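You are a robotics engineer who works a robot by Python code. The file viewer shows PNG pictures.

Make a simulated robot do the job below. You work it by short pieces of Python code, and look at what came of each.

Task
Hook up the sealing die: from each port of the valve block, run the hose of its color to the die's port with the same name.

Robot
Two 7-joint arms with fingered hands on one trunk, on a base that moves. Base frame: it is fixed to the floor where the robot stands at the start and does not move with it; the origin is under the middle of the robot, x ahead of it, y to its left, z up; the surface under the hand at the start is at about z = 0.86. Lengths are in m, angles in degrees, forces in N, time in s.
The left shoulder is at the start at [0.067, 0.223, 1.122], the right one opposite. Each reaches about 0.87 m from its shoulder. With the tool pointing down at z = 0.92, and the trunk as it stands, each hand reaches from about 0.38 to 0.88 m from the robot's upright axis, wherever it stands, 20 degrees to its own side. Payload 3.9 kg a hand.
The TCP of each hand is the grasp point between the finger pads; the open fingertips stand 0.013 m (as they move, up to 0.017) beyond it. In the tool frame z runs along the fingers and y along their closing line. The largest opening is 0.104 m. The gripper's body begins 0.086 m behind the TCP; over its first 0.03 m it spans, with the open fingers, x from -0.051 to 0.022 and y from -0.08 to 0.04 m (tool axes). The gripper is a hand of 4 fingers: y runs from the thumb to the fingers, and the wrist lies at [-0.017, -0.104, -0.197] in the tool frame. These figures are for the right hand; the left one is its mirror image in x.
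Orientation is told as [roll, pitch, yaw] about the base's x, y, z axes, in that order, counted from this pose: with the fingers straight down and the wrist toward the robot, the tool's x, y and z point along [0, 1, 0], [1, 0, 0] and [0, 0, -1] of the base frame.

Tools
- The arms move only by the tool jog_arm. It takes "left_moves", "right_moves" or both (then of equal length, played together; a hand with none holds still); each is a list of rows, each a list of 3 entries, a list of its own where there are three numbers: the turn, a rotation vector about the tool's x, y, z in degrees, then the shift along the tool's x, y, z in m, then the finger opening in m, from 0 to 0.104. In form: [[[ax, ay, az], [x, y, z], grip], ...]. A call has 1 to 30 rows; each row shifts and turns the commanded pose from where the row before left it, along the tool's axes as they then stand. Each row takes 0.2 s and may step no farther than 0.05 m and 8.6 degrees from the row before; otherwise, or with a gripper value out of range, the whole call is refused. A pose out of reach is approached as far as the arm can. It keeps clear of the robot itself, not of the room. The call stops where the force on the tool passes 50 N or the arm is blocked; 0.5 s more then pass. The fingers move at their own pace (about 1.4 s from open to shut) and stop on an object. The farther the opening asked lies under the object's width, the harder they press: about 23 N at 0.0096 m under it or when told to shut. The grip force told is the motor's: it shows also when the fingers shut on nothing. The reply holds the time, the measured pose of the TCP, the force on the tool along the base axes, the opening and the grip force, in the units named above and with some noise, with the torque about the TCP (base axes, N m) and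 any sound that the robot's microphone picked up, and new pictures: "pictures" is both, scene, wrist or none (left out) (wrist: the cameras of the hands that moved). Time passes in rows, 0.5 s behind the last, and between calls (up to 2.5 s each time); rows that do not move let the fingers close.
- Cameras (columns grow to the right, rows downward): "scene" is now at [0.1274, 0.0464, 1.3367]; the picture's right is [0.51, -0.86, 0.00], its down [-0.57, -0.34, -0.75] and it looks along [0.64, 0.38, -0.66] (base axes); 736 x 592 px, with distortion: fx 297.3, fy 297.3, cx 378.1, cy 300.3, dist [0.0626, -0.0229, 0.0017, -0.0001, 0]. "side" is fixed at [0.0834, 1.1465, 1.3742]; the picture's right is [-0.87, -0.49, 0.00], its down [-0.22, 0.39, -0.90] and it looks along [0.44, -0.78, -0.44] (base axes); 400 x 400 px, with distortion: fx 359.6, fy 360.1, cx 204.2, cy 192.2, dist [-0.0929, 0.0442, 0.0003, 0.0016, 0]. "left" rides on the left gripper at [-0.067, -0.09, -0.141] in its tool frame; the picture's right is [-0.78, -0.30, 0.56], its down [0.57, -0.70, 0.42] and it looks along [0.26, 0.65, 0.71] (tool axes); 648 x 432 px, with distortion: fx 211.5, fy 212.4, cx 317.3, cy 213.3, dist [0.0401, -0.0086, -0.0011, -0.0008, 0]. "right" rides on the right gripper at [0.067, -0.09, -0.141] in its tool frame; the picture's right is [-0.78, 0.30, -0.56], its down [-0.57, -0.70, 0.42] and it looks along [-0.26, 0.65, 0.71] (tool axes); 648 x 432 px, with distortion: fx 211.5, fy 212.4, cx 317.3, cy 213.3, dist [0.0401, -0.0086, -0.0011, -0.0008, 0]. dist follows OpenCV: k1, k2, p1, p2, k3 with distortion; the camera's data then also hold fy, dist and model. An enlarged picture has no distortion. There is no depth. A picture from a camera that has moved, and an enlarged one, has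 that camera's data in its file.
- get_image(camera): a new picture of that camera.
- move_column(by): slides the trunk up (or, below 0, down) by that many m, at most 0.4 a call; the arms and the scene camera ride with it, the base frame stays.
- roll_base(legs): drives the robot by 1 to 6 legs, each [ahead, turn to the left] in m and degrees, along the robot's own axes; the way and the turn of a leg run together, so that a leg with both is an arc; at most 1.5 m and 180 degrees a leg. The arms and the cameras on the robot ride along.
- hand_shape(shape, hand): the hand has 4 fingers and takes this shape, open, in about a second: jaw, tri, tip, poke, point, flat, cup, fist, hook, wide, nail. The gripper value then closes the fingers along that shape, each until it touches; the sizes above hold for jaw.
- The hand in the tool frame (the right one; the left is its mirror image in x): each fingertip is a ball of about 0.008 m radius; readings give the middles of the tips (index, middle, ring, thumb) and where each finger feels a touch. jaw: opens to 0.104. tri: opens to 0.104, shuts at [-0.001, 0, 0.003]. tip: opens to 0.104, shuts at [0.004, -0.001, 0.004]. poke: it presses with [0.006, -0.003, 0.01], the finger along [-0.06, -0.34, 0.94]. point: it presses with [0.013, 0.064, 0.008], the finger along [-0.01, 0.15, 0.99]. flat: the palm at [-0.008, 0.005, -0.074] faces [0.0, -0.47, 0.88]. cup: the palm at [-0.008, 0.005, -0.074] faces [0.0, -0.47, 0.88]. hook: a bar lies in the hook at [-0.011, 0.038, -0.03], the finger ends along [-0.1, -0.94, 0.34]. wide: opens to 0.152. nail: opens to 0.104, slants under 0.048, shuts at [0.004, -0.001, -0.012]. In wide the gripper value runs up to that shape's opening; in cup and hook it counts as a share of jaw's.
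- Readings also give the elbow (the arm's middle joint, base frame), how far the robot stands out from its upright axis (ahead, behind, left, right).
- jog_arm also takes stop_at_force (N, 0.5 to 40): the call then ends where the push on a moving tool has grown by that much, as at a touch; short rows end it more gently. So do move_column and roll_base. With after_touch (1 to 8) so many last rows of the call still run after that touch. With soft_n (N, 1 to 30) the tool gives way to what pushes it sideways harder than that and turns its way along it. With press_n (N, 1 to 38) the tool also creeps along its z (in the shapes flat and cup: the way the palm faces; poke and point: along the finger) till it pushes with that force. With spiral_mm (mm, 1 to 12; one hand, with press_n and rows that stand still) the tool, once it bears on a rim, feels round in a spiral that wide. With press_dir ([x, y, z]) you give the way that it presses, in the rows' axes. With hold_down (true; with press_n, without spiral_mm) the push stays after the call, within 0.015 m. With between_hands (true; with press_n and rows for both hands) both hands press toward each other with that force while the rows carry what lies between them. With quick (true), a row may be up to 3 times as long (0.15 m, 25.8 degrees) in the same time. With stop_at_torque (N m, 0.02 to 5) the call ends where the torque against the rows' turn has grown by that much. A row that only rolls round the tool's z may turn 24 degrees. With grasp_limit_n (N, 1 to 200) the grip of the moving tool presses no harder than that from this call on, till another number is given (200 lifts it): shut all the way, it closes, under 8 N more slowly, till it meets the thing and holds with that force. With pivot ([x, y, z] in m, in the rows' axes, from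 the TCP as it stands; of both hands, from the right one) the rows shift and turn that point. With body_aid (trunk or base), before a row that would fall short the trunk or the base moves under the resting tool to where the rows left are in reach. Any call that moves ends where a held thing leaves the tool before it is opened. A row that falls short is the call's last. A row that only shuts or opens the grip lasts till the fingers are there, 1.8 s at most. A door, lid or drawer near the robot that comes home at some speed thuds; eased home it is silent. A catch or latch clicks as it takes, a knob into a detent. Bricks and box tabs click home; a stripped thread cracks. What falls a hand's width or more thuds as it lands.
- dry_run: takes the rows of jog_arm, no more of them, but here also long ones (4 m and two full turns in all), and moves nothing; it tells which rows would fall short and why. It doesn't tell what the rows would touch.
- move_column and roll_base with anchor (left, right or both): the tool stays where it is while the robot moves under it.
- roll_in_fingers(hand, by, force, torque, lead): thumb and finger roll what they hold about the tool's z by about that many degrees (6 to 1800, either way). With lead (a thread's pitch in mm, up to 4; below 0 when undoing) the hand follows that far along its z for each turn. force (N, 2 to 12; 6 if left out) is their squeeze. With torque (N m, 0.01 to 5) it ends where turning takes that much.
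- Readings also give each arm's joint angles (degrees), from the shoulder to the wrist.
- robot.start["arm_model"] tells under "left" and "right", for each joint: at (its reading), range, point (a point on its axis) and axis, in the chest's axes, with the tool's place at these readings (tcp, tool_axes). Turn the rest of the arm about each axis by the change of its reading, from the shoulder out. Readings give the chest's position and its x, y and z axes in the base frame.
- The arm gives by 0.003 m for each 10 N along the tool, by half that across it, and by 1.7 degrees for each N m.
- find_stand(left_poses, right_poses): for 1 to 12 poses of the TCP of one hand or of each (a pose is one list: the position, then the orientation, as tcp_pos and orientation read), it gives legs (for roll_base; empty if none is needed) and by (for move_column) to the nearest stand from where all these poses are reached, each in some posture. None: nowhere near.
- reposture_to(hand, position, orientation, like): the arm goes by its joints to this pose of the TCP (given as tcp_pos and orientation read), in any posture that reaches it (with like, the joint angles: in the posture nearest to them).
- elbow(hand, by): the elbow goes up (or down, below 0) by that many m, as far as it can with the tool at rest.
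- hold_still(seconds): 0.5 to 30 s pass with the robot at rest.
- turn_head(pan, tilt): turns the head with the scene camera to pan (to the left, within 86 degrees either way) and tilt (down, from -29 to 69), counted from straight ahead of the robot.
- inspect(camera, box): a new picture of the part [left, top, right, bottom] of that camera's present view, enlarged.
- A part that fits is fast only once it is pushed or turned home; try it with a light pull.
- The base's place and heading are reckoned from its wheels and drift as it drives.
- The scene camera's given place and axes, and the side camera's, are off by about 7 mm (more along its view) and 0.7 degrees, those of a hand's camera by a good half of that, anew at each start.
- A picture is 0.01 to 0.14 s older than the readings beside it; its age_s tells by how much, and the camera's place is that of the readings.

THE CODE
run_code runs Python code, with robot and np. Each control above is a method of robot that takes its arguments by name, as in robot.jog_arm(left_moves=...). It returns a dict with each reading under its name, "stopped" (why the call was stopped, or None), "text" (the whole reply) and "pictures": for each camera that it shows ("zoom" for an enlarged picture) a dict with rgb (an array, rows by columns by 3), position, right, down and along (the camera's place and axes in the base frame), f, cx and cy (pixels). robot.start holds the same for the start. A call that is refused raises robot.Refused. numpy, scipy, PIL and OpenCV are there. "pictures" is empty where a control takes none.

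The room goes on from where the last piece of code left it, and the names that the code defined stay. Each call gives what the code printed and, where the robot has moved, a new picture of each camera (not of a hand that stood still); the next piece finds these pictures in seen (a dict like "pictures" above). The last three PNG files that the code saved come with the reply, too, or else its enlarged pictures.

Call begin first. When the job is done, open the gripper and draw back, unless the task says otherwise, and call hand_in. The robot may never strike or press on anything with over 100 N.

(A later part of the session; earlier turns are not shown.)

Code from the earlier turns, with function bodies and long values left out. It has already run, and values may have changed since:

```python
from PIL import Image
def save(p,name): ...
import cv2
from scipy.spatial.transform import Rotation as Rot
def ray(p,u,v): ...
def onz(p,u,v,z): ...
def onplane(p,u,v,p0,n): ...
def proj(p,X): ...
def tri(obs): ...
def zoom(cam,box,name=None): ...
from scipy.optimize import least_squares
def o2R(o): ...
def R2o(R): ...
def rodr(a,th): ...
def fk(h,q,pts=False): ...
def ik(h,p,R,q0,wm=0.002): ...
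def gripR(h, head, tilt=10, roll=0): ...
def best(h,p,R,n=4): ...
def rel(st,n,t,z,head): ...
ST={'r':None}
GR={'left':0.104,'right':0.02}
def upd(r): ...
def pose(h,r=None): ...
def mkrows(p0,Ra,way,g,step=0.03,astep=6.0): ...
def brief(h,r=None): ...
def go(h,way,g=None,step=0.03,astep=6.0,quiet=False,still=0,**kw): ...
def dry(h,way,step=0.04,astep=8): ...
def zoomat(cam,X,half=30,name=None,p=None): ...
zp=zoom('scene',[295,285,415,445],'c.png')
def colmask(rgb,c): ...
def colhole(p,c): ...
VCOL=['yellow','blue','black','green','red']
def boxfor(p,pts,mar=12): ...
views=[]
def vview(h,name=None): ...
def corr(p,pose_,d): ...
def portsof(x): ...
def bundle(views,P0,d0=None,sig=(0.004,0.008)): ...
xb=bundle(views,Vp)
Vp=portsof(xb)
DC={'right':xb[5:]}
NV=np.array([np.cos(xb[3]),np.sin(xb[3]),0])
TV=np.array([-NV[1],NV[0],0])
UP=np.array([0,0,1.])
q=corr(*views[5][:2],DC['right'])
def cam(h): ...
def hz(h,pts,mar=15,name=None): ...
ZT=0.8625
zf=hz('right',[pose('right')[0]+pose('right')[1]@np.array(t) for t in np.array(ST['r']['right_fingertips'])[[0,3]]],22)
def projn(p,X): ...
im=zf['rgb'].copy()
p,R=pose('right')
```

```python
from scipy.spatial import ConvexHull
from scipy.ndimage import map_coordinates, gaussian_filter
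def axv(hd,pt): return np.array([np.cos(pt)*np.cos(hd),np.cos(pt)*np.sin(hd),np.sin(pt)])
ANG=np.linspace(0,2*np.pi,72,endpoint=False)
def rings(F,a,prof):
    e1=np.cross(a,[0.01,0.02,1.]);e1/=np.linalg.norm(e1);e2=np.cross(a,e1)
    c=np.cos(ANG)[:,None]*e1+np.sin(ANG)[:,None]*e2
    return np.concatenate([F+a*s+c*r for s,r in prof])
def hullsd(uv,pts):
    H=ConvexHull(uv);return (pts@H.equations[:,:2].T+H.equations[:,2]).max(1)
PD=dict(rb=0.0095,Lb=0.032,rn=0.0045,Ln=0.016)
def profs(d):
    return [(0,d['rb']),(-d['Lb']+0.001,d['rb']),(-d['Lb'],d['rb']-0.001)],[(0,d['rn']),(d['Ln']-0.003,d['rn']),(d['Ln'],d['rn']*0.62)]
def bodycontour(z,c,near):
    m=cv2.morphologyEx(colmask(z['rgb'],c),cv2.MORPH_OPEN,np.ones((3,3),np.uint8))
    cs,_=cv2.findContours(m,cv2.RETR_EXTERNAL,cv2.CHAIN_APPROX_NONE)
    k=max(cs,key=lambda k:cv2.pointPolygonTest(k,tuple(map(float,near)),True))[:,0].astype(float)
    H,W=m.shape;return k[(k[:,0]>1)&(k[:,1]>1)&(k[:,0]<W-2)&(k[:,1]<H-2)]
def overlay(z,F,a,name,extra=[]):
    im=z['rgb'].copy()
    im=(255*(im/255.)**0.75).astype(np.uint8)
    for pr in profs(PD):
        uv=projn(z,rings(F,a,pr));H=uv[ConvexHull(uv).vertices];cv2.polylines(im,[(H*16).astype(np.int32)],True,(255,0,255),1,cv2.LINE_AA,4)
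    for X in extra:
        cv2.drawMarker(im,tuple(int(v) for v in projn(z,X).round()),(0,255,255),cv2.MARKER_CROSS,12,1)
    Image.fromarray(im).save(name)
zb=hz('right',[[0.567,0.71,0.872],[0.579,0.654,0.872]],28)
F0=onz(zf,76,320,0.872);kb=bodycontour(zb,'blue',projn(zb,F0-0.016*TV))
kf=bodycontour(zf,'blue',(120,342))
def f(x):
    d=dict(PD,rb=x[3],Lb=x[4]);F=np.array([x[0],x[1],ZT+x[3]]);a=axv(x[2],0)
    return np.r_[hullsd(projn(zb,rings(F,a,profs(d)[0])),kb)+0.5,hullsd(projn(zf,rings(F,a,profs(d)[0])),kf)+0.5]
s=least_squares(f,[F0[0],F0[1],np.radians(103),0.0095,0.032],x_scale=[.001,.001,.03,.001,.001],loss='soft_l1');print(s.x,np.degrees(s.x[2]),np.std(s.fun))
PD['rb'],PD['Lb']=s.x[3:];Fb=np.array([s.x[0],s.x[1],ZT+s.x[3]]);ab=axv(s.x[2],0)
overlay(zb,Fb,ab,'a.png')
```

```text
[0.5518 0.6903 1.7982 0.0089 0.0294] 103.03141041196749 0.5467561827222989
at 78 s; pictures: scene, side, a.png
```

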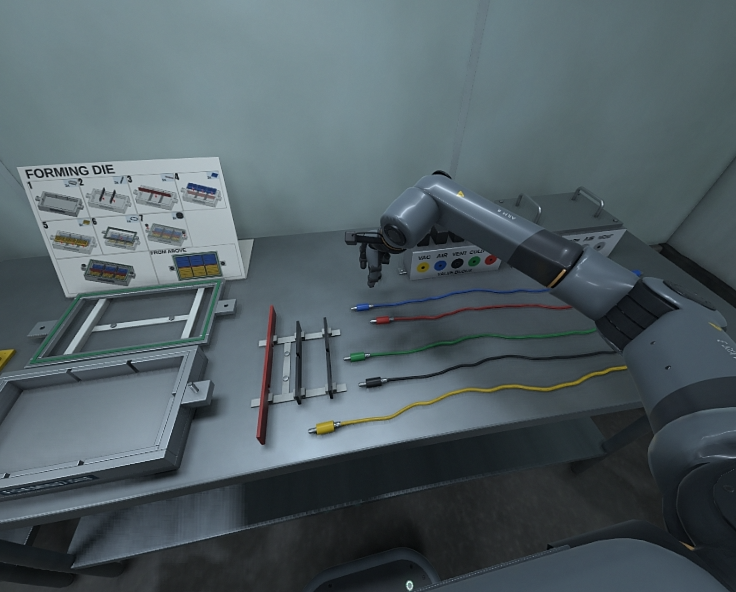

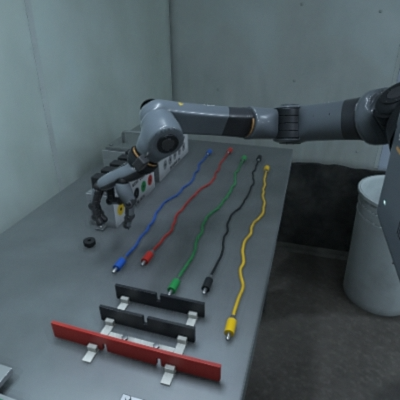

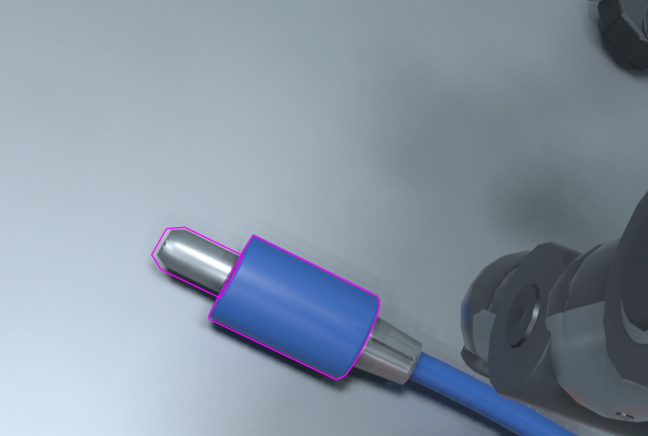

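```python
PD=dict(rb=0.009,Lb=0.030,rn=0.004,Ln=0.015)
def fine(h,p,R,g=None,n=3,tol=0.0006,**kw):
    for k in range(n):
        r=go(h,[(p,R)],g,quiet=True,still=1,**kw)
        if r['stopped']: break
        pp,RR=pose(h)
        if np.linalg.norm(pp-p)<tol and np.degrees(np.linalg.norm(Rot.from_matrix(RR.T@R).as_rotvec()))<0.4: break
    return r
TILT=10
def grasp_pose(h,F,a,s_idx=-0.0105,dz=0.002):
    R=gripR(h,np.degrees(np.arctan2(a[1],a[0])),TILT);sx=1 if h=='right' else -1
    idx=R@np.array([sx*0.008,0,0.0037]);mid=R@np.array([-sx*0.0015,0,0.0035])
    p=F+a*(s_idx-idx@a);p[2]=F[2]+dz-mid[2]
    return p,R
pg,Rg=grasp_pose('right',Fb,ab);print(pg)
fine('right',pg+[0,0,0.03],Rg,0.036);brief('right')
r=go('right',[(pg+[0,0,-0.004],Rg)],step=0.004,stop_at_force=2.0)
print(r['right_fingertips'])
z=hz('right',[Fb+0.015*ab,Fb-0.04*ab],28);overlay(z,Fb,ab,'a.png')
zoomat('side',Fb,35,'b.png');
```

```text
[0.5561 0.6717 0.8771]
tcp_pos=[0.5546, 0.6724, 0.9083] | orientation=[9.8, -0.1, 13.1] | ft_force=[-1.2, 0.6, 0.4] | width=0.0346 | grip_force=0.0 | joint angles=[48.0, 48.5, -44.9, 91.1, -134.3, 63.4, -128.4] | elbow=[0.306, 0.2955, 1.0976] | stopped= None
tcp_pos=[0.5565, 0.6712, 0.8754] | orientation=[9.8, -0.2, 13.0] | ft_force=[0.9, -0.5, 1.2] | width=0.0349 | grip_force=0.0 | joint angles=[46.4, 47.2, -46.8, 88.6, -136.5, 59.7, -128.1] | elbow=[0.3035, 0.2974, 1.0879] | stopped= stopped in row 9 (right hand): the force on the tool changed by as much as was asked; the commanded pose now lies on the row's line, as far along as the tool got
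    right_touch: [-, [-0.0158, 0.0232, 0.0128], -, -]
    stopped in row 9 (right hand): the force on the tool changed by as much as was asked; the commanded pose now lies on the row's line, as far along as the tool got
[[0.009, 0.0266, 0.0039], [-0.0103, 0.0264, 0.0038], [-0.0304, -0.0066, -0.054], [0.0004, -0.0271, 0.0032]]
at 84 s; pictures: scene, right, side, a.png, b.png
```

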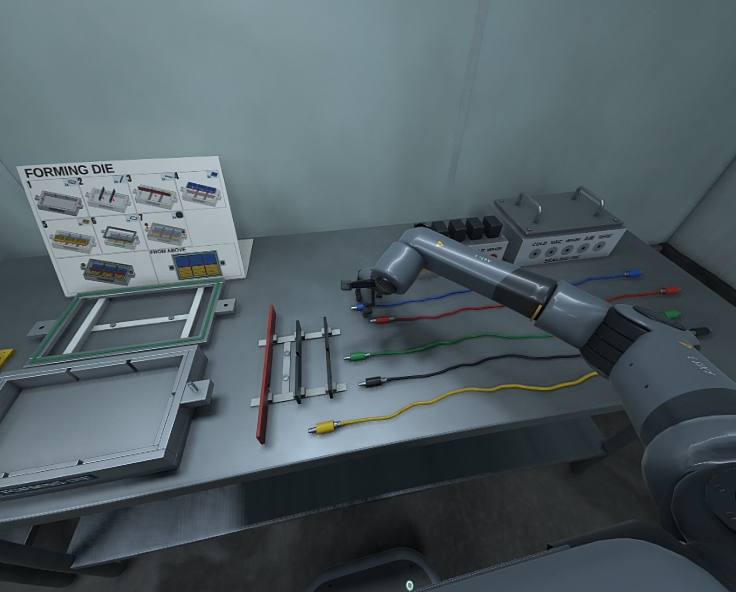

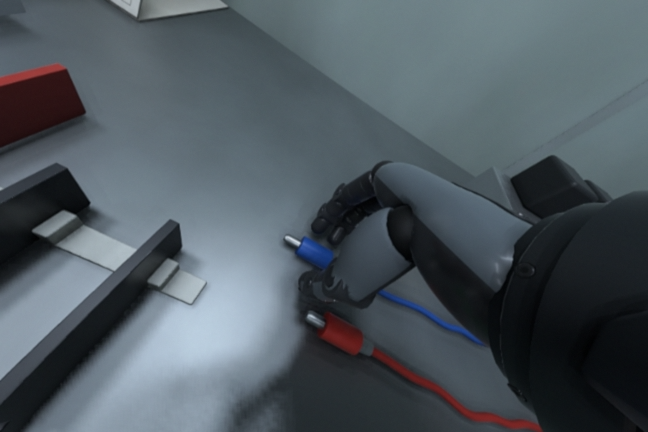

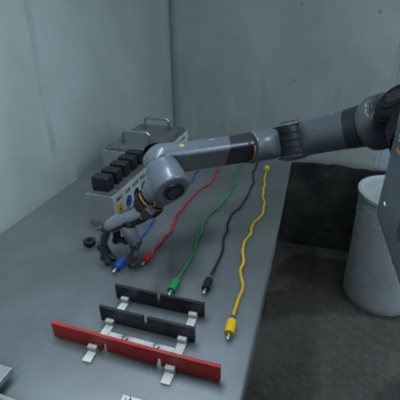

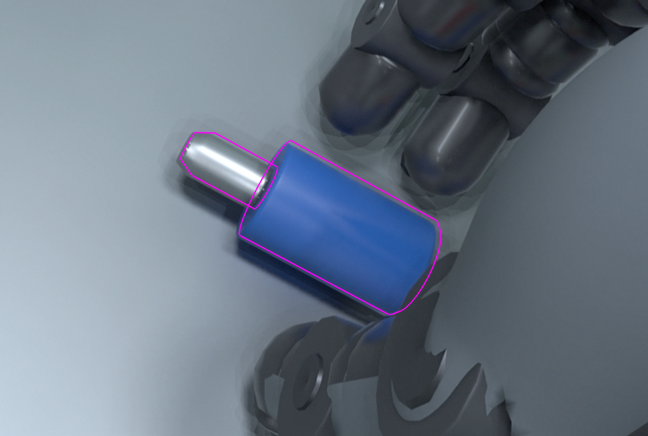

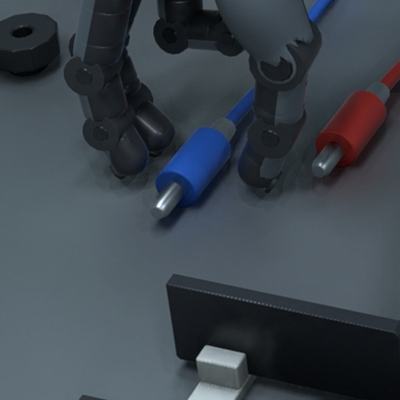

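```python
def grip(h,w,n=1,**kw):
    GR[h]=w;r=upd(robot.jog_arm(**{h+'_moves':[[[0,0,0],[0,0,0],w]]*n},**kw));return r
def rel(h,d,g=None,**kw):
    p,R=pose(h);return go(h,[(p+np.array(d),R)],g,**kw)
rel('right',[0,0,0.0008],quiet=True)
grip('right',0.022);r=grip('right',0.006,2);brief('right');print(r['right_fingertips'])
z=hz('right',[Fb+0.015*ab,Fb-0.04*ab],28);overlay(z,Fb,ab,'a.png')
p,R=pose('right');Ft,at=R.T@(Fb-p),R.T@ab
r=rel('right',[0,0,0.04],step=0.008);print(r['right_fingertips'])
p,R=pose('right');F,a=p+R@Ft,R@at
z=hz('right',[F+0.015*a,F-0.04*a],28);overlay(z,F,a,'b.png')
zoomat('side',F,35,'c.png');
```

```text
tcp_pos=[0.5563, 0.6715, 0.8756] | orientation=[9.8, -0.1, 13.1] | ft_force=[-0.6, 1.2, 1.4] | mean force=[0.1, -0.11, 0.32] | width=0.0125 | grip_force=15.8 | joint angles=[46.4, 47.1, -46.8, 88.6, -136.4, 59.7, -128.1] | elbow=[0.2975, 0.2965, 1.0881] | stopped= None
    right_touch: [[0.008, 0.0087, 0.0047], [-0.0105, 0.009, 0.003], -, [-0.0008, -0.0084, 0.0045]]
[[0.0073, 0.014, 0.0045], [-0.0104, 0.0152, 0.0029], [-0.0299, -0.0068, -0.058], [0.0003, -0.0143, 0.0031]]
tcp_pos=[0.5564, 0.6708, 0.9146] | orientation=[9.8, -0.1, 13.1] | ft_force=[-0.5, -0.1, -1.6] | width=0.0111 | grip_force=11.1 | joint angles=[49.1, 49.3, -45.3, 91.4, -133.2, 63.7, -128.2] | elbow=[0.3101, 0.2929, 1.1056] | stopped= None
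    right_touch: [[0.0084, 0.0091, 0.0061], [-0.0111, 0.0087, 0.0042], -, [-0.0011, -0.0077, 0.005]]
[[0.0073, 0.014, 0.0045], [-0.0112, 0.0147, 0.0043], [-0.0297, -0.0056, -0.0632], [0.0003, -0.0143, 0.0031]]
at 89 s; pictures: scene, right, side, a.png, b.png, c.png
```

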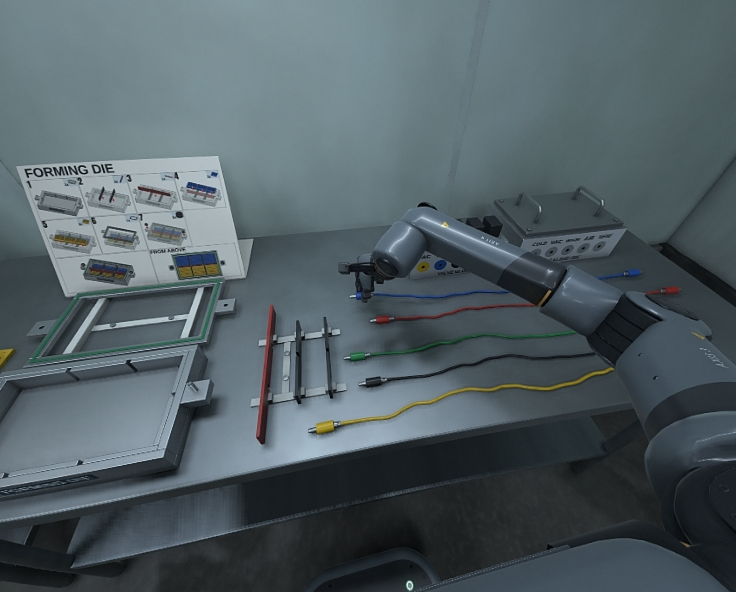

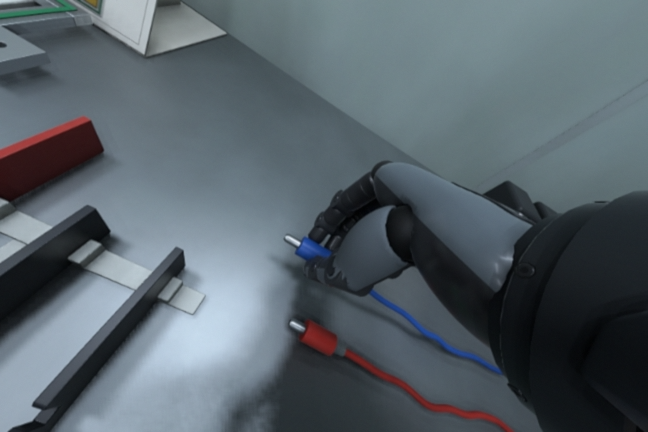

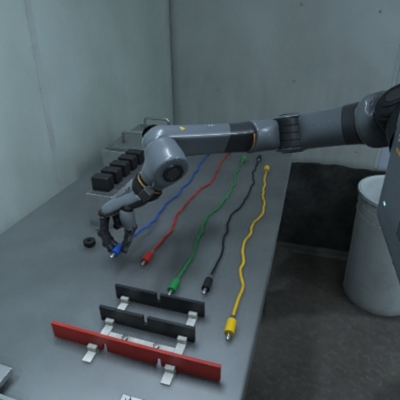

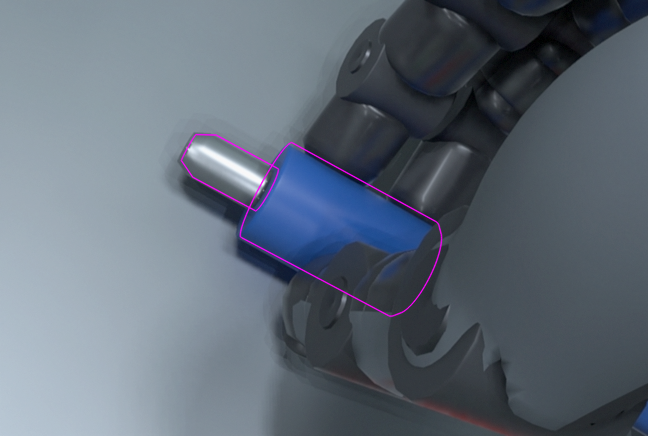

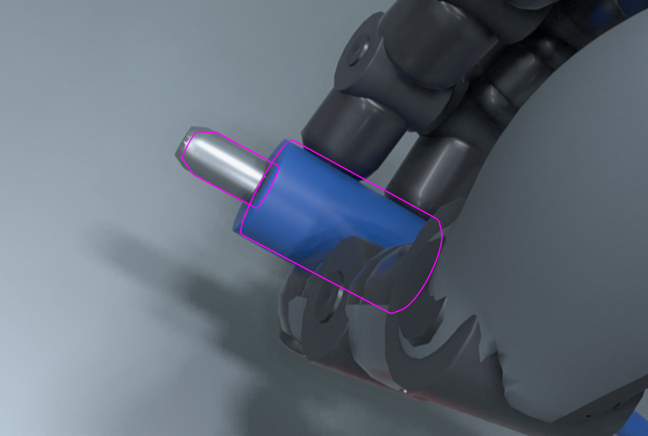

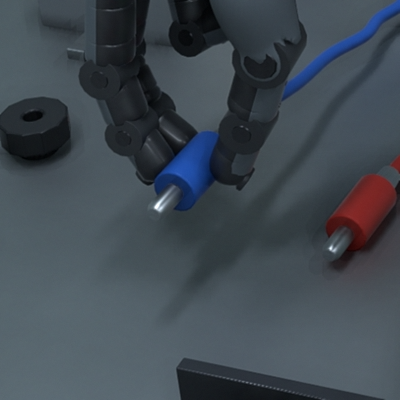

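```python
def silh(z,F,a,n=90):
    # points on the outer outline of body+nipple with outward normals, and a tag of the part
    out=[];pr=profs(PD);U=[projn(z,rings(F,a,p)) for p in pr]
    for k in (0,1):
        H=U[k][ConvexHull(U[k]).vertices];H=np.r_[H,H[:1]];L=np.r_[0,np.cumsum(np.linalg.norm(np.diff(H,axis=0),axis=1))]
        s=np.linspace(0,L[-1],n,endpoint=False);P=np.c_[np.interp(s,L,H[:,0]),np.interp(s,L,H[:,1])]
        j=np.searchsorted(L,s,'right')-1;T=H[j+1]-H[j];T/=np.linalg.norm(T,axis=1)[:,None]+1e-9;N=np.c_[T[:,1],-T[:,0]]
        keep=hullsd(U[1-k],P)>3
        out.append((P[keep],N[keep]))
    return out
def edges(z,F,a,w,col=None):
    im=gaussian_filter(z['rgb'].astype(float),(0.8,0.8,0));res=[]
    for k,(P,N) in enumerate(silh(z,F,a)):
        s=np.arange(-w,w+0.01,0.5);Q=P[:,None]+N[:,None]*s[None,:,None]
        C=np.stack([map_coordinates(im[...,c],[Q[...,1],Q[...,0]],order=1,mode='nearest') for c in range(3)],-1)
        if k==0 and col not in (None,'black'):
            R_,G_,B_=C[...,0],C[...,1],C[...,2]
            ch={'blue':B_-(R_+G_)/2,'red':R_-(G_+B_)/2,'green':G_-(R_+B_)/2,'yellow':(R_+G_)/2-B_}[col]/(C.sum(-1)/3+25)*100
            g=-np.gradient(ch,axis=1)
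        elif k==0 and col=='black': g=np.gradient(np.log(C.mean(-1)+10)*50,axis=1)
        else: g=np.linalg.norm(np.gradient(C,axis=1),axis=-1)*np.exp(-0.5*(s/w)**2)
        j=g.argmax(1);ok=(g.max(1)>1.5)&(j>0)&(j<len(s)-1)
        res.append(Q[np.arange(len(P)),j][ok])
    return res
def fitplug(zs,F,a,col,prior,ws=(10,6,3,2),front=1.0):
    x=np.r_[F,np.arctan2(a[1],a[0]),np.arcsin(a[2])];pr=profs(PD)
    for w in ws:
        F,a=x[:3],axv(*x[3:]);E=[edges(z,F,a,w,col) for z in zs]
        for z,e in zip(zs,E):
            if front<1:
                u0,u1=projn(z,F),projn(z,F-a*PD['Lb']);e[0]=e[0][(e[0]-u0)@(u1-u0)/((u1-u0)@(u1-u0))<front]
        def f(x):
            F,a=x[:3],axv(*x[3:]);r=[]
            for z,e in zip(zs,E):
                for k in (0,1):
                    if len(e[k]): d=hullsd(projn(z,rings(F,a,pr[k])),e[k]);r+=list(np.sign(d)*np.sqrt(np.log1p((d/(0.25*w+0.3))**2)))
            return np.r_[r,prior(F,a)]
        s=least_squares(f,x,x_scale=[.001,.001,.001,.03,.03]);x=s.x
    fitplug.E=E
    return x[:3],axv(*x[3:])
def showfit(z,F,a,name,e=None,extra=[]):
    z2=dict(z);im=z['rgb'].copy()
    for ee in (e or []):
        for u,v in ee: cv2.circle(im,(int(round(u)),int(round(v))),1,(0,255,0),-1)
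    z2['rgb']=im;overlay(z2,F,a,name,extra)
HELD={}
def inhand(h,col,name='a.png',ws=(10,6,3,2)):
    Ft,at=HELD[h];upd(robot.hold_still(seconds=0.5));p,R=pose(h);F,a=p+R@Ft,R@at
    z=hz(h,[F+0.015*a,F-0.03*a],24);p,R=pose(h);F,a=p+R@Ft,R@at
    def prior(F,a):
        c=R.T@(F-0.02*a-p);return [(c[1]-0.0003)/0.0005,(R.T@a)[1]/0.03]
    F,a=fitplug([z],F,a,col,prior,ws,front=0.55);showfit(z,F,a,name,fitplug.E[0])
    HELD[h]=(R.T@(F-p),R.T@a);Ft,at=HELD[h]
    print('in hand F',Ft,'axis',at,'tip',Ft+0.015*at,'pitch in base',np.degrees(np.arcsin(a[2])).round(1))
    return z
HELD['right']=(Ft,at);print(Ft,at)
r=grip('right',0.0,3);brief('right')
z=inhand('right','blue')
```

```text
[ 0.0183 -0.0003  0.0077] [ 0.9854 -0.0005  0.1702]
tcp_pos=[0.5567, 0.671, 0.9142] | orientation=[9.8, -0.1, 13.0] | ft_force=[-0.6, 0.5, -0.1] | mean force=[-0.07, -0.19, -0.33] | width=0.0093 | grip_force=22.6 | joint angles=[49.1, 49.2, -45.3, 91.2, -133.2, 63.6, -128.2] | elbow=[0.3078, 0.2907, 1.1047] | stopped= None
    right_touch: [[0.0082, 0.0089, 0.0046], [-0.0108, 0.0094, 0.0043], -, [-0.0012, -0.0079, 0.0043]]
in hand F [0.0184 0.0003 0.0106] axis [0.9755 0.0298 0.218 ] tip [0.0331 0.0007 0.0138] pitch in base -2.8
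at 91 s; pictures: scene, side, a.png
```

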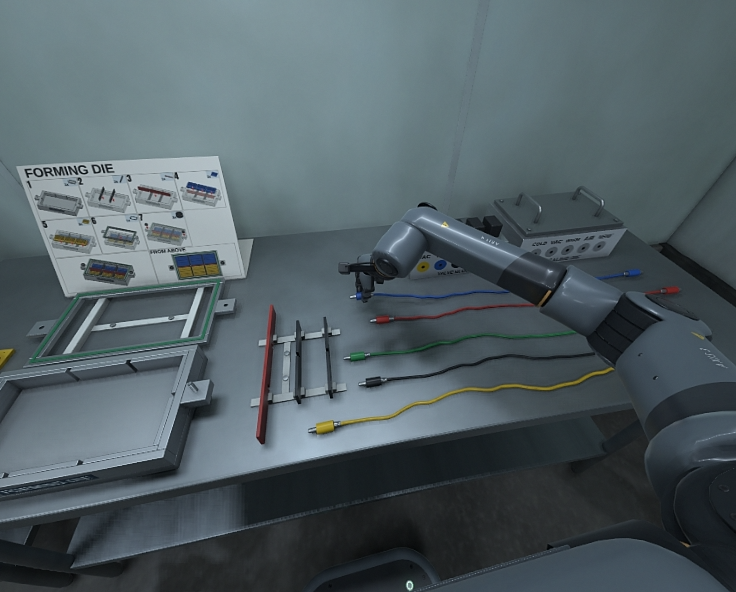

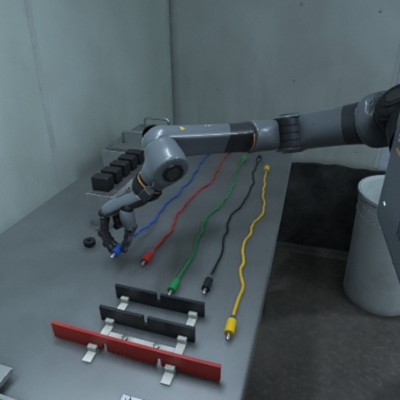

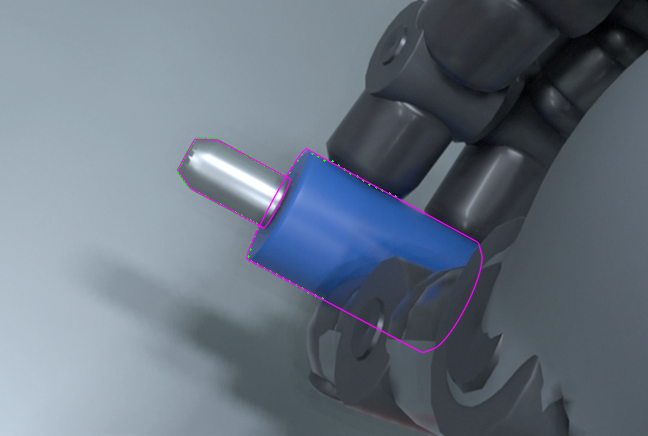

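```python
def camfix(p,d):
    q=dict(p);dR=Rot.from_rotvec(d[3:]).as_matrix();q['position']=np.array(p['position'])+d[:3]
    for k in('right','down','along'): q[k]=dR@np.array(p[k])
    return q
sd=robot.get_image(camera='side')['pictures']['side']
print({k:v for k,v in sd.items() if k!='rgb'})
zsv=zoom('side',[100,160,166,226],'b.png')
zsp=zoom('side',[90,225,156,291],'c.png')
p,R=pose('right');F,a=p+R@HELD['right'][0],R@HELD['right'][1]
im=z['rgb'].copy();im=(255*(im/255.)**0.7).astype(np.uint8)
for uv in projn(z,rings(F,a,[(0,0.009),(0,0.004),(0.015,0.0025)])): cv2.circle(im,tuple(uv.round().astype(int)),0,(255,255,0),-1)
Image.fromarray(cv2.resize(im[120:320,150:450],None,fx=3,fy=3,interpolation=cv2.INTER_CUBIC)).save('a.png')
```

```text
{'position': array([0.0834, 1.1465, 1.3742]), 'right': array([-0.8705, -0.4921,  0.    ]), 'down': array([-0.2186,  0.3868, -0.8959]), 'along': array([ 0.4408, -0.7799, -0.4443]), 'f': 359.6, 'cx': 204.2, 'cy': 192.2, 'fy': 360.1, 'dist': array([-0.0929,  0.0442,  0.0003,  0.0016,  0.    ]), 'model': 'radial', 'age_s': 0.118}
at 91 s; pictures: b.png, c.png, a.png
```

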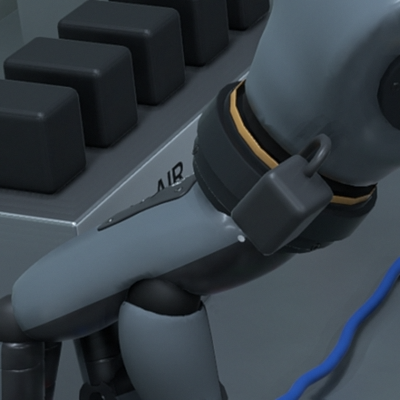

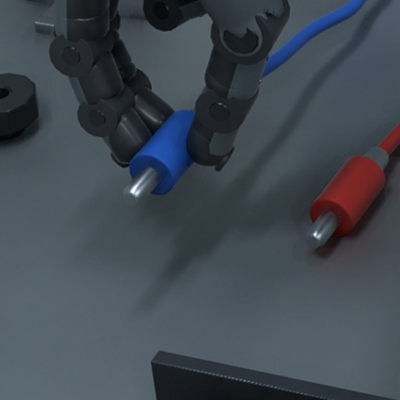

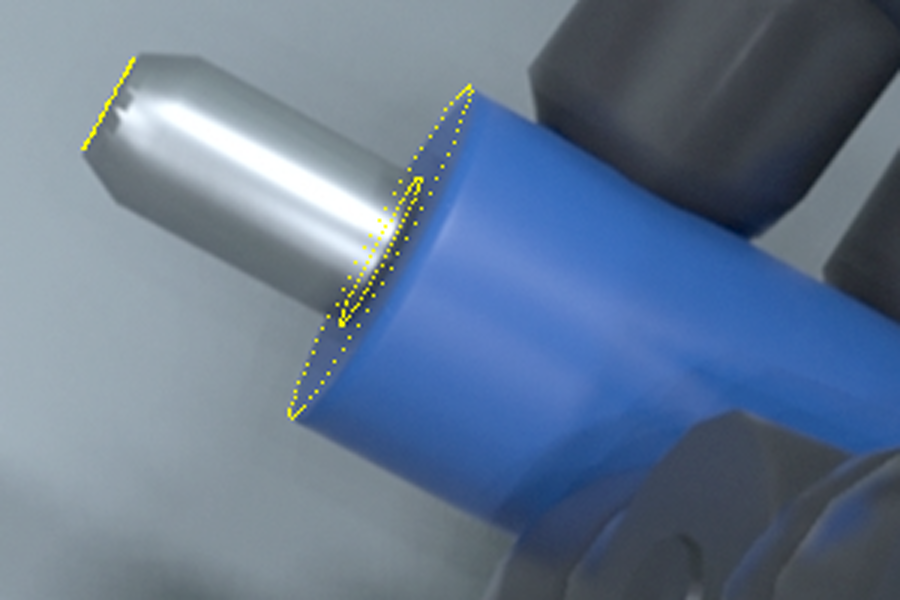

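```python
def chroma(C,col):
    R_,G_,B_=C[...,0],C[...,1],C[...,2]
    return {'blue':B_-(R_+G_)/2,'red':R_-(G_+B_)/2,'green':G_-(R_+B_)/2,'yellow':(R_+G_)/2-B_}[col]/(C.sum(-1)/3+25)*100
def basearc(z,F,a,r=None,n=25,span=65):
    r=r or PD['rn'];v=z['position']-F;v=v-a*(v@a);v/=np.linalg.norm(v);w=np.cross(a,v);t=np.radians(np.linspace(-span,span,n))
    return projn(z,F+r*(np.cos(t)[:,None]*v+np.sin(t)[:,None]*w))
def baseedges(z,F,a,w,col):
    im=gaussian_filter(z['rgb'].astype(float),(0.8,0.8,0));P=basearc(z,F,a)
    N=projn(z,F-0.001*a)-projn(z,F);N/=np.linalg.norm(N);s=np.arange(-w,w+0.01,0.5);Q=P[:,None]+N*s[None,:,None]
    C=np.stack([map_coordinates(im[...,c],[Q[...,1],Q[...,0]],order=1,mode='nearest') for c in range(3)],-1)
    g=np.gradient(chroma(C,col),axis=1) if col!='black' else -np.gradient(np.log(C.mean(-1)+10)*50,axis=1)
    j=g.argmax(1);ok=(g.max(1)>1)&(j>0)&(j<len(s)-1)
    return Q[np.arange(len(P)),j][ok]
def arcdist(z,F,a,e):
    A=basearc(z,F,a,n=41,span=89);N=projn(z,F-0.001*a)-projn(z,F);N/=np.linalg.norm(N);T=np.array([-N[1],N[0]])
    t=A@T;o=np.argsort(t);return e@N-np.interp(e@T,t[o],(A@N)[o])
def fitplug(zs,F,a,col,prior,ws=(10,6,3,2),front=1.0):
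    x=np.r_[F,np.arctan2(a[1],a[0]),np.arcsin(a[2])];pr=profs(PD)
    for w in ws:
        F,a=x[:3],axv(*x[3:]);E=[edges(z,F,a,w,col)+[baseedges(z,F,a,w+2,col) if (z['position']-F)@a>0.005 else np.zeros((0,2))] for z in zs]
        for z,e in zip(zs,E):
            if front<1:
                u0,u1=projn(z,F),projn(z,F-a*PD['Lb']);e[0]=e[0][(e[0]-u0)@(u1-u0)/((u1-u0)@(u1-u0))<front]
        def f(x):
            F,a=x[:3],axv(*x[3:]);r=[]
            for z,e in zip(zs,E):
                for k in (0,1,2):
                    if len(e[k]):
                        d=hullsd(projn(z,rings(F,a,pr[k])),e[k]) if k<2 else arcdist(z,F,a,e[k])
                        r+=list(np.sign(d)*np.sqrt(np.log1p((d/(0.25*w+0.3))**2)))
            return np.r_[r,prior(F,a)]
        s=least_squares(f,x,x_scale=[.001,.001,.001,.03,.03]);x=s.x
    fitplug.E=E
    return x[:3],axv(*x[3:])
def ontable(h,col,F,a,name='a.png',ws=(25,15,10,6,3,2),z=None):
    z=z or hz(h,[F+0.015*a,F-0.035*a],22)
    F,a=fitplug([z],F,a,col,lambda F,a:[(F[2]-ZT-0.009)/0.0002,a[2]/0.01],ws);showfit(z,F,a,name,fitplug.E[0])
    print(col,'F',F,'head',np.degrees(np.arctan2(a[1],a[0])).round(1),'pitch',np.degrees(np.arcsin(a[2])).round(1));return F,a,z
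Fr,ar,zr_=ontable('right','red',onz(seen['right'],306,331,0.8715)+np.array([-0.002,0.001,0]) if 0 else onz(cam('right'),306,331,0.8715),TV,'b.png')
F2,a2=fitplug([zr_],Fr,ar,'red',lambda F,a:[0],(4,3,2),front=0.55);print('free',F2,np.degrees(np.arcsin(a2[2])),np.degrees(np.arctan2(a2[1],a2[0])))
F2,a2=fitplug([zb],Fb,ab,'blue',lambda F,a:[0],(4,3,2),front=0.55);print('free',F2-Fb,np.degrees(np.arcsin(a2[2])),np.degrees(np.arctan2(a2[1],a2[0])))
z=inhand('right','blue')
```

```text
red F [0.5121 0.6406 0.8713] head 101.0 pitch 1.1
free [0.5121 0.6404 0.8715] -2.321654365691066 99.93225129654299
free [ 0.0009  0.0004 -0.0024] -2.0698216874160544 101.44440510128781
in hand F [ 0.018  -0.0001  0.0099] axis [ 0.9915 -0.0241  0.1277] tip [ 0.0329 -0.0004  0.0118] pitch in base 2.5
at 93 s; pictures: scene, side, b.png, a.png
```

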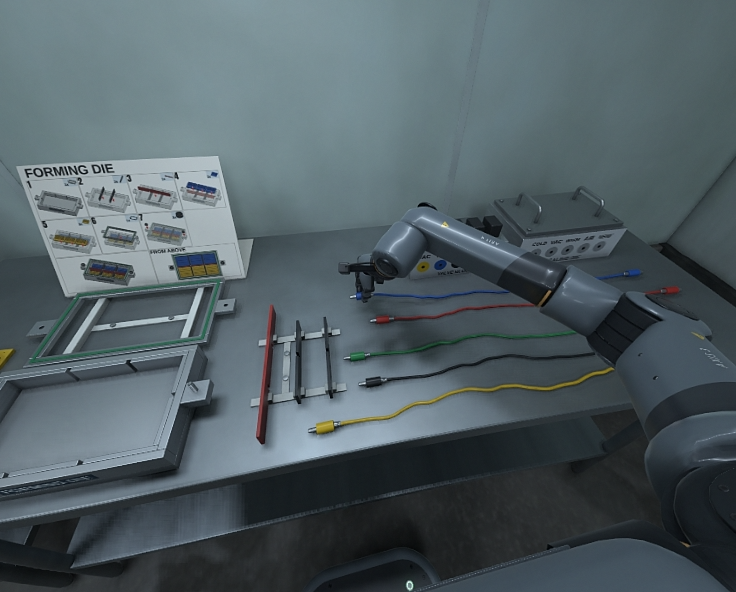

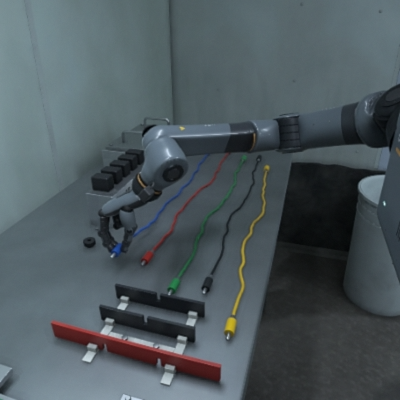

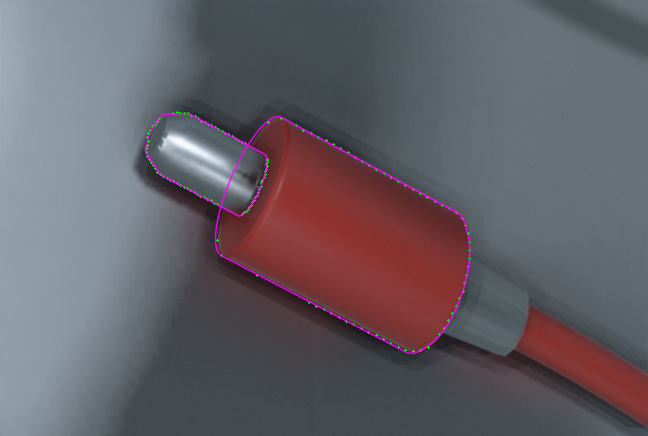

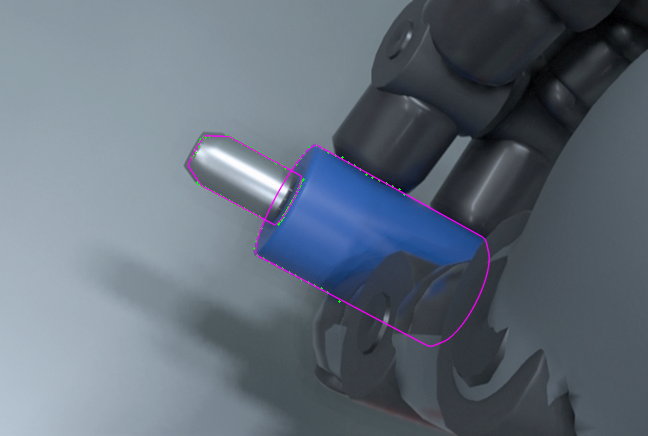

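```python
zsp=zoom('side',[95,228,161,294])
def shiftcam(z,d): q=dict(z);q['cx']=z['cx']+d[0];q['cy']=z['cy']+d[1];return q
kr=bodycontour(zsp,'red',(320,180));m=kr.mean(0)
def f(d): return hullsd(projn(shiftcam(zsp,d),rings(Fr,ar,profs(PD)[0])),kr)
d0=m-projn(zsp,Fr-0.015*ar);s=least_squares(f,d0,loss='soft_l1');print(d0,s.x,np.median(np.abs(s.fun)))
zq=shiftcam(zsp,s.x);overlay(zq,Fr,ar,'c.png')
p,R=pose('right');F,a=p+R@HELD['right'][0],R@HELD['right'][1]
F,a=fitplug([z,zq],F,a,'blue',lambda F,a:[0],(10,8,6,4,3,2),front=0.55)
print(R.T@(F-p),R.T@a,np.degrees(np.arcsin(a[2])))
showfit(z,F,a,'a.png',fitplug.E[0]);showfit(zq,F,a,'b.png',fitplug.E[1])
```

```text
[-28.6496  -9.9948] [-26.3858 -13.546 ] 1.133777758921667
[0.0178 0.0003 0.0105] [ 0.9914 -0.0248  0.1285] 2.4091630401590907
at 93 s; pictures: c.png, a.png, b.png
```

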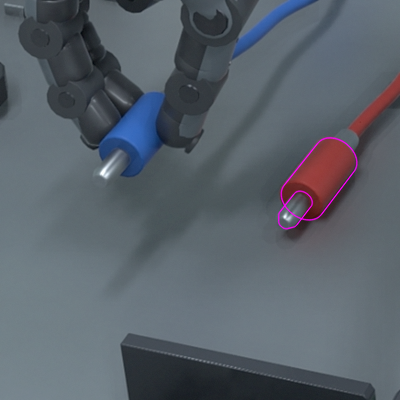

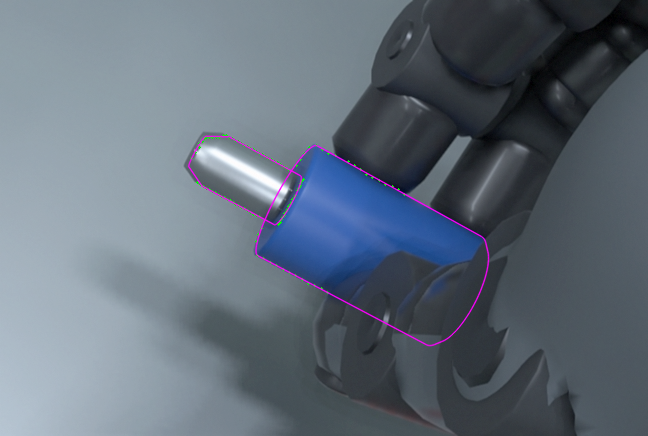

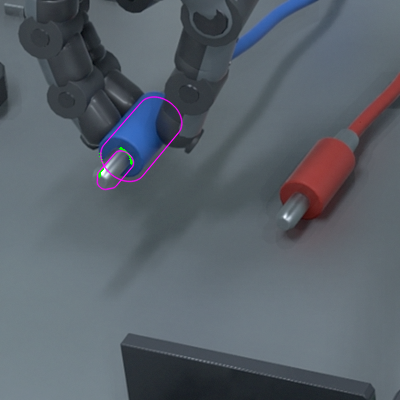

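```python
def edges(z,F,a,w,col=None):
    im=gaussian_filter(z['rgb'].astype(float),(0.9,0.9,0));res=[]
    for k,(P,N) in enumerate(silh(z,F,a)):
        s=np.arange(-w,w+0.01,0.5);Q=P[:,None]+N[:,None]*s[None,:,None]
        C=np.stack([map_coordinates(im[...,c],[Q[...,1],Q[...,0]],order=1,mode='nearest') for c in range(3)],-1)
        if k==0 and col!='black': g=-np.gradient(chroma(C,col),axis=1)
        elif k==0: g=np.gradient(np.log(C.mean(-1)+10)*50,axis=1)
        else: g=np.abs(np.gradient(np.log(C.mean(-1)+10)*100,axis=1))
        if k==0:
            j=g.argmax(1);ok=(g.max(1)>1.2)&(j>0)&(j<len(s)-1)
        else:
            pk=np.zeros_like(g,bool);pk[:,1:-1]=(g[:,1:-1]>=g[:,:-2])&(g[:,1:-1]>=g[:,2:])&(g[:,1:-1]>np.maximum(1.6,0.25*g.max(1))[:,None])
            j=len(s)-1-pk[:,::-1].argmax(1);ok=pk.any(1)
        res.append(Q[np.arange(len(P)),j][ok])
    return res
def rep(F,a): print(R.T@(F-p),R.T@a,'tip',R.T@(F+0.015*a-p),np.degrees(np.arcsin(a[2])).round(1))
F1,a1=fitplug([z],F,a,'blue',lambda F,a:[(R.T@(F-0.02*a-p))[1]/0.0005],(10,8,6,4,3),front=0.55);rep(F1,a1);showfit(z,F1,a1,'c.png',fitplug.E[0])
F2,a2=fitplug([z,zq],F1,a1,'blue',lambda F,a:[0],(10,8,6,4,3),front=0.6);rep(F2,a2)
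showfit(z,F2,a2,'a.png',fitplug.E[0]);showfit(zq,F2,a2,'b.png',fitplug.E[1])
for zz,FF,aa,c in((zr_,Fr,ar,'red'),(zb,Fb,ab,'blue')):
    F3,a3=fitplug([zz],FF,aa,c,lambda F,a:[(F[2]-ZT-0.009)/0.0005],(6,4,3),front=0.55);print('free',F3-FF,np.degrees(np.arcsin(a3[2])),np.degrees(np.arctan2(a3[1],a3[0])))
```

```text
[ 0.0182 -0.0003  0.0095] [ 0.9919 -0.0232  0.125 ] tip [ 0.0331 -0.0007  0.0114] 2.6
[0.0179 0.0002 0.0104] [ 0.9919 -0.0256  0.1243] tip [ 0.0327 -0.0002  0.0122] 2.7
free [-0.0002 -0.      0.0006] -2.3382786198305796 99.99743740597359
free [ 0.0001  0.0002 -0.0002] -1.2533122320303007 101.78807102141613
at 93 s; pictures: c.png, a.png, b.png
```

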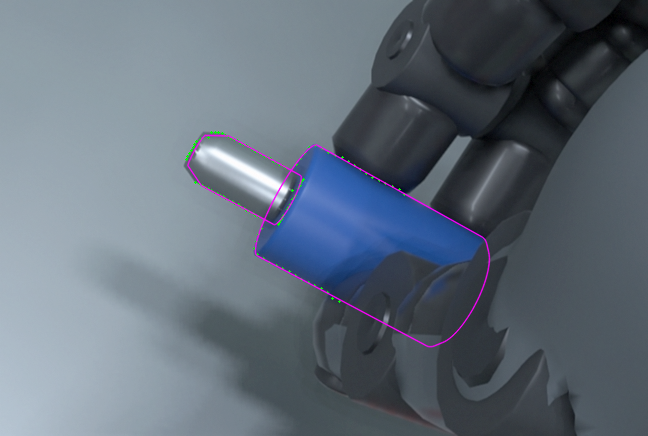

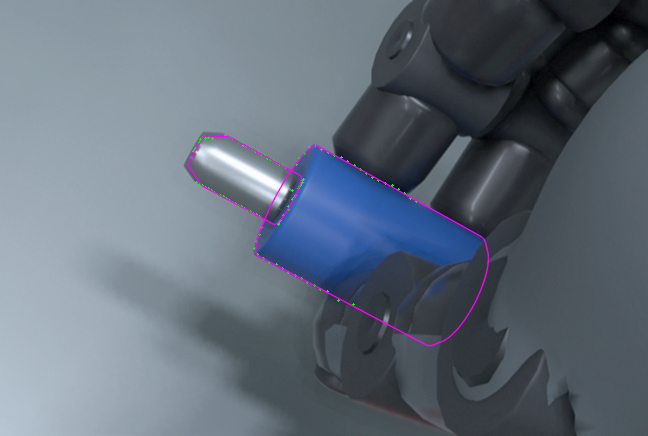

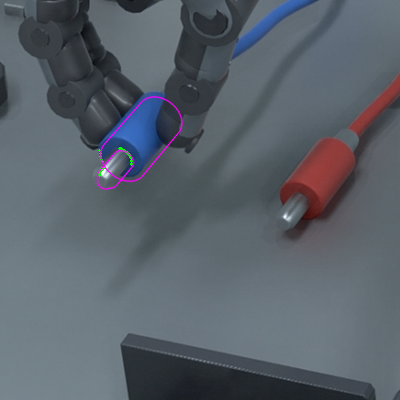

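```python
HELD['right']=(np.array([0.0181,-0.0003,0.009]),np.array([0.991,-0.01,0.13])/np.linalg.norm([0.991,-0.01,0.13]))
def align(h,port,n,gap,roll=0,off=(0,0)):
    # pose that puts the nipple's tip `gap` before the port, plug axis along n
    Ft,at=HELD[h];Rn=gripR(h,np.degrees(np.arctan2(n[1],n[0])),TILT,roll);a=Rn@at
    ax=np.cross(a,n);R=Rot.from_rotvec(ax/(np.linalg.norm(ax)+1e-12)*np.arcsin(min(1,np.linalg.norm(ax)))).as_matrix()@Rn
    t=np.cross(UP,n);return port-n*gap+t*off[0]+UP*off[1]-R@(Ft+0.015*at),R
p1,R1=align('right',Vp[1],NV,0.06);p,R=pose('right')
way=[(p+[0,0,0.04],R),(np.array([0.57,0.56,0.96]),gripR('right',65)),(p1+[0,0,0.03],R1),(p1,R1)]
dry('right',way)
go('right',way,step=0.015,astep=4)
```

```text
14 every row is in reach
right fingertips at the last pose, as now bent (base frame): [[0.611, 0.445, 0.906], [0.593, 0.439, 0.904], [0.562, 0.452, 0.97], [0.596, 0.469, 0.906]]
tcp_pos=[0.5994, 0.4561, 0.9102] | orientation=[7.3, 0.2, -77.6] | ft_force=[-0.4, 0.5, -0.7] | width=0.0083 | grip_force=22.6 | joint angles=[60.3, 56.2, -58.2, 78.5, -134.5, 102.7, -56.1] | elbow=[0.3219, 0.2838, 1.1599] | stopped= None
    right_touch: [[0.0079, 0.0083, 0.0056], [-0.0107, 0.0091, 0.0037], -, [-0.0015, -0.0094, 0.0057]]
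at 99 s; pictures: scene, right, side
```

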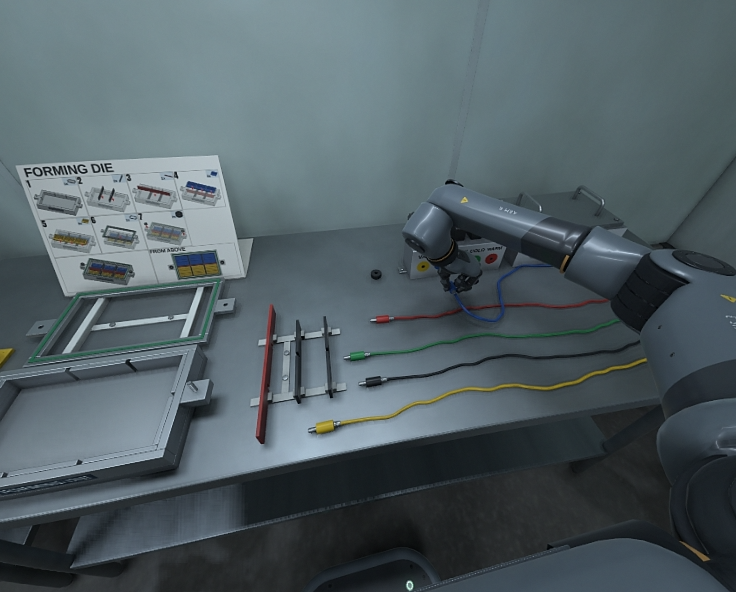

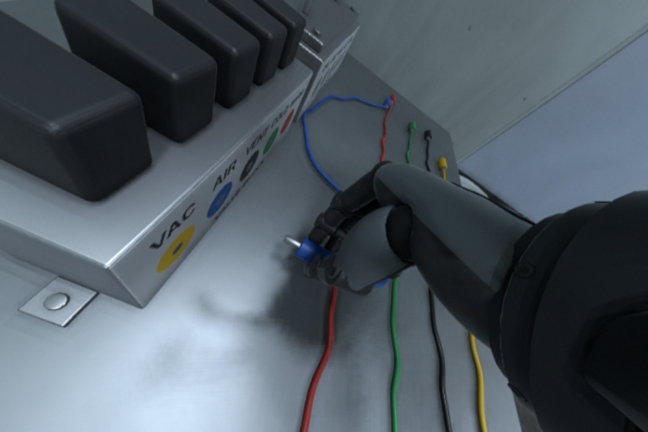

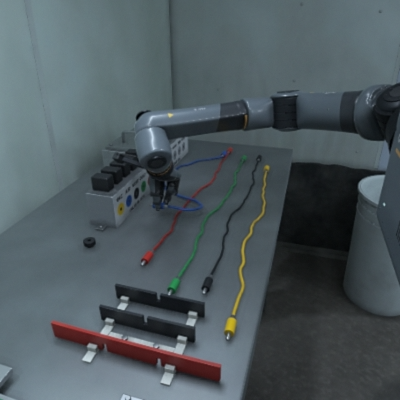

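```python
z=inhand('right','blue')
zq=zoom('side',[110,165,176,231])
obs={i:colhole(zq,c) for i,c in enumerate(VCOL) if c!='black'};print(obs)
obs={i:o for i,o in obs.items() if o}
dd=np.array([np.array(o)-projn(zq,Vp[i]) for i,o in obs.items()]);print(dd)
p,R=pose('right');F,a=p+R@HELD['right'][0],R@HELD['right'][1]
if len(dd): overlay(shiftcam(zq,dd.mean(0)),F,a,'b.png',extra=Vp)
else: save(zq,'b.png')
zoom('scene',[410,245,490,309],'c.png');
```

```text
in hand F [ 0.0179 -0.0006  0.0089] axis [ 0.9913 -0.0232  0.1298] tip [ 0.0328 -0.001   0.0109] pitch in base -0.2
{0: (67.00076982294073, 265.39799846035413), 1: (116.6610305958132, 216.44927536231884), 3: (204.26543209876544, 129.51234567901236), 4: None}
[[-22.6538 -14.2877]
 [-22.0435 -14.2442]
 [-21.2835 -14.4388]]
at 100 s; pictures: scene, side, a.png, b.png, c.png
```

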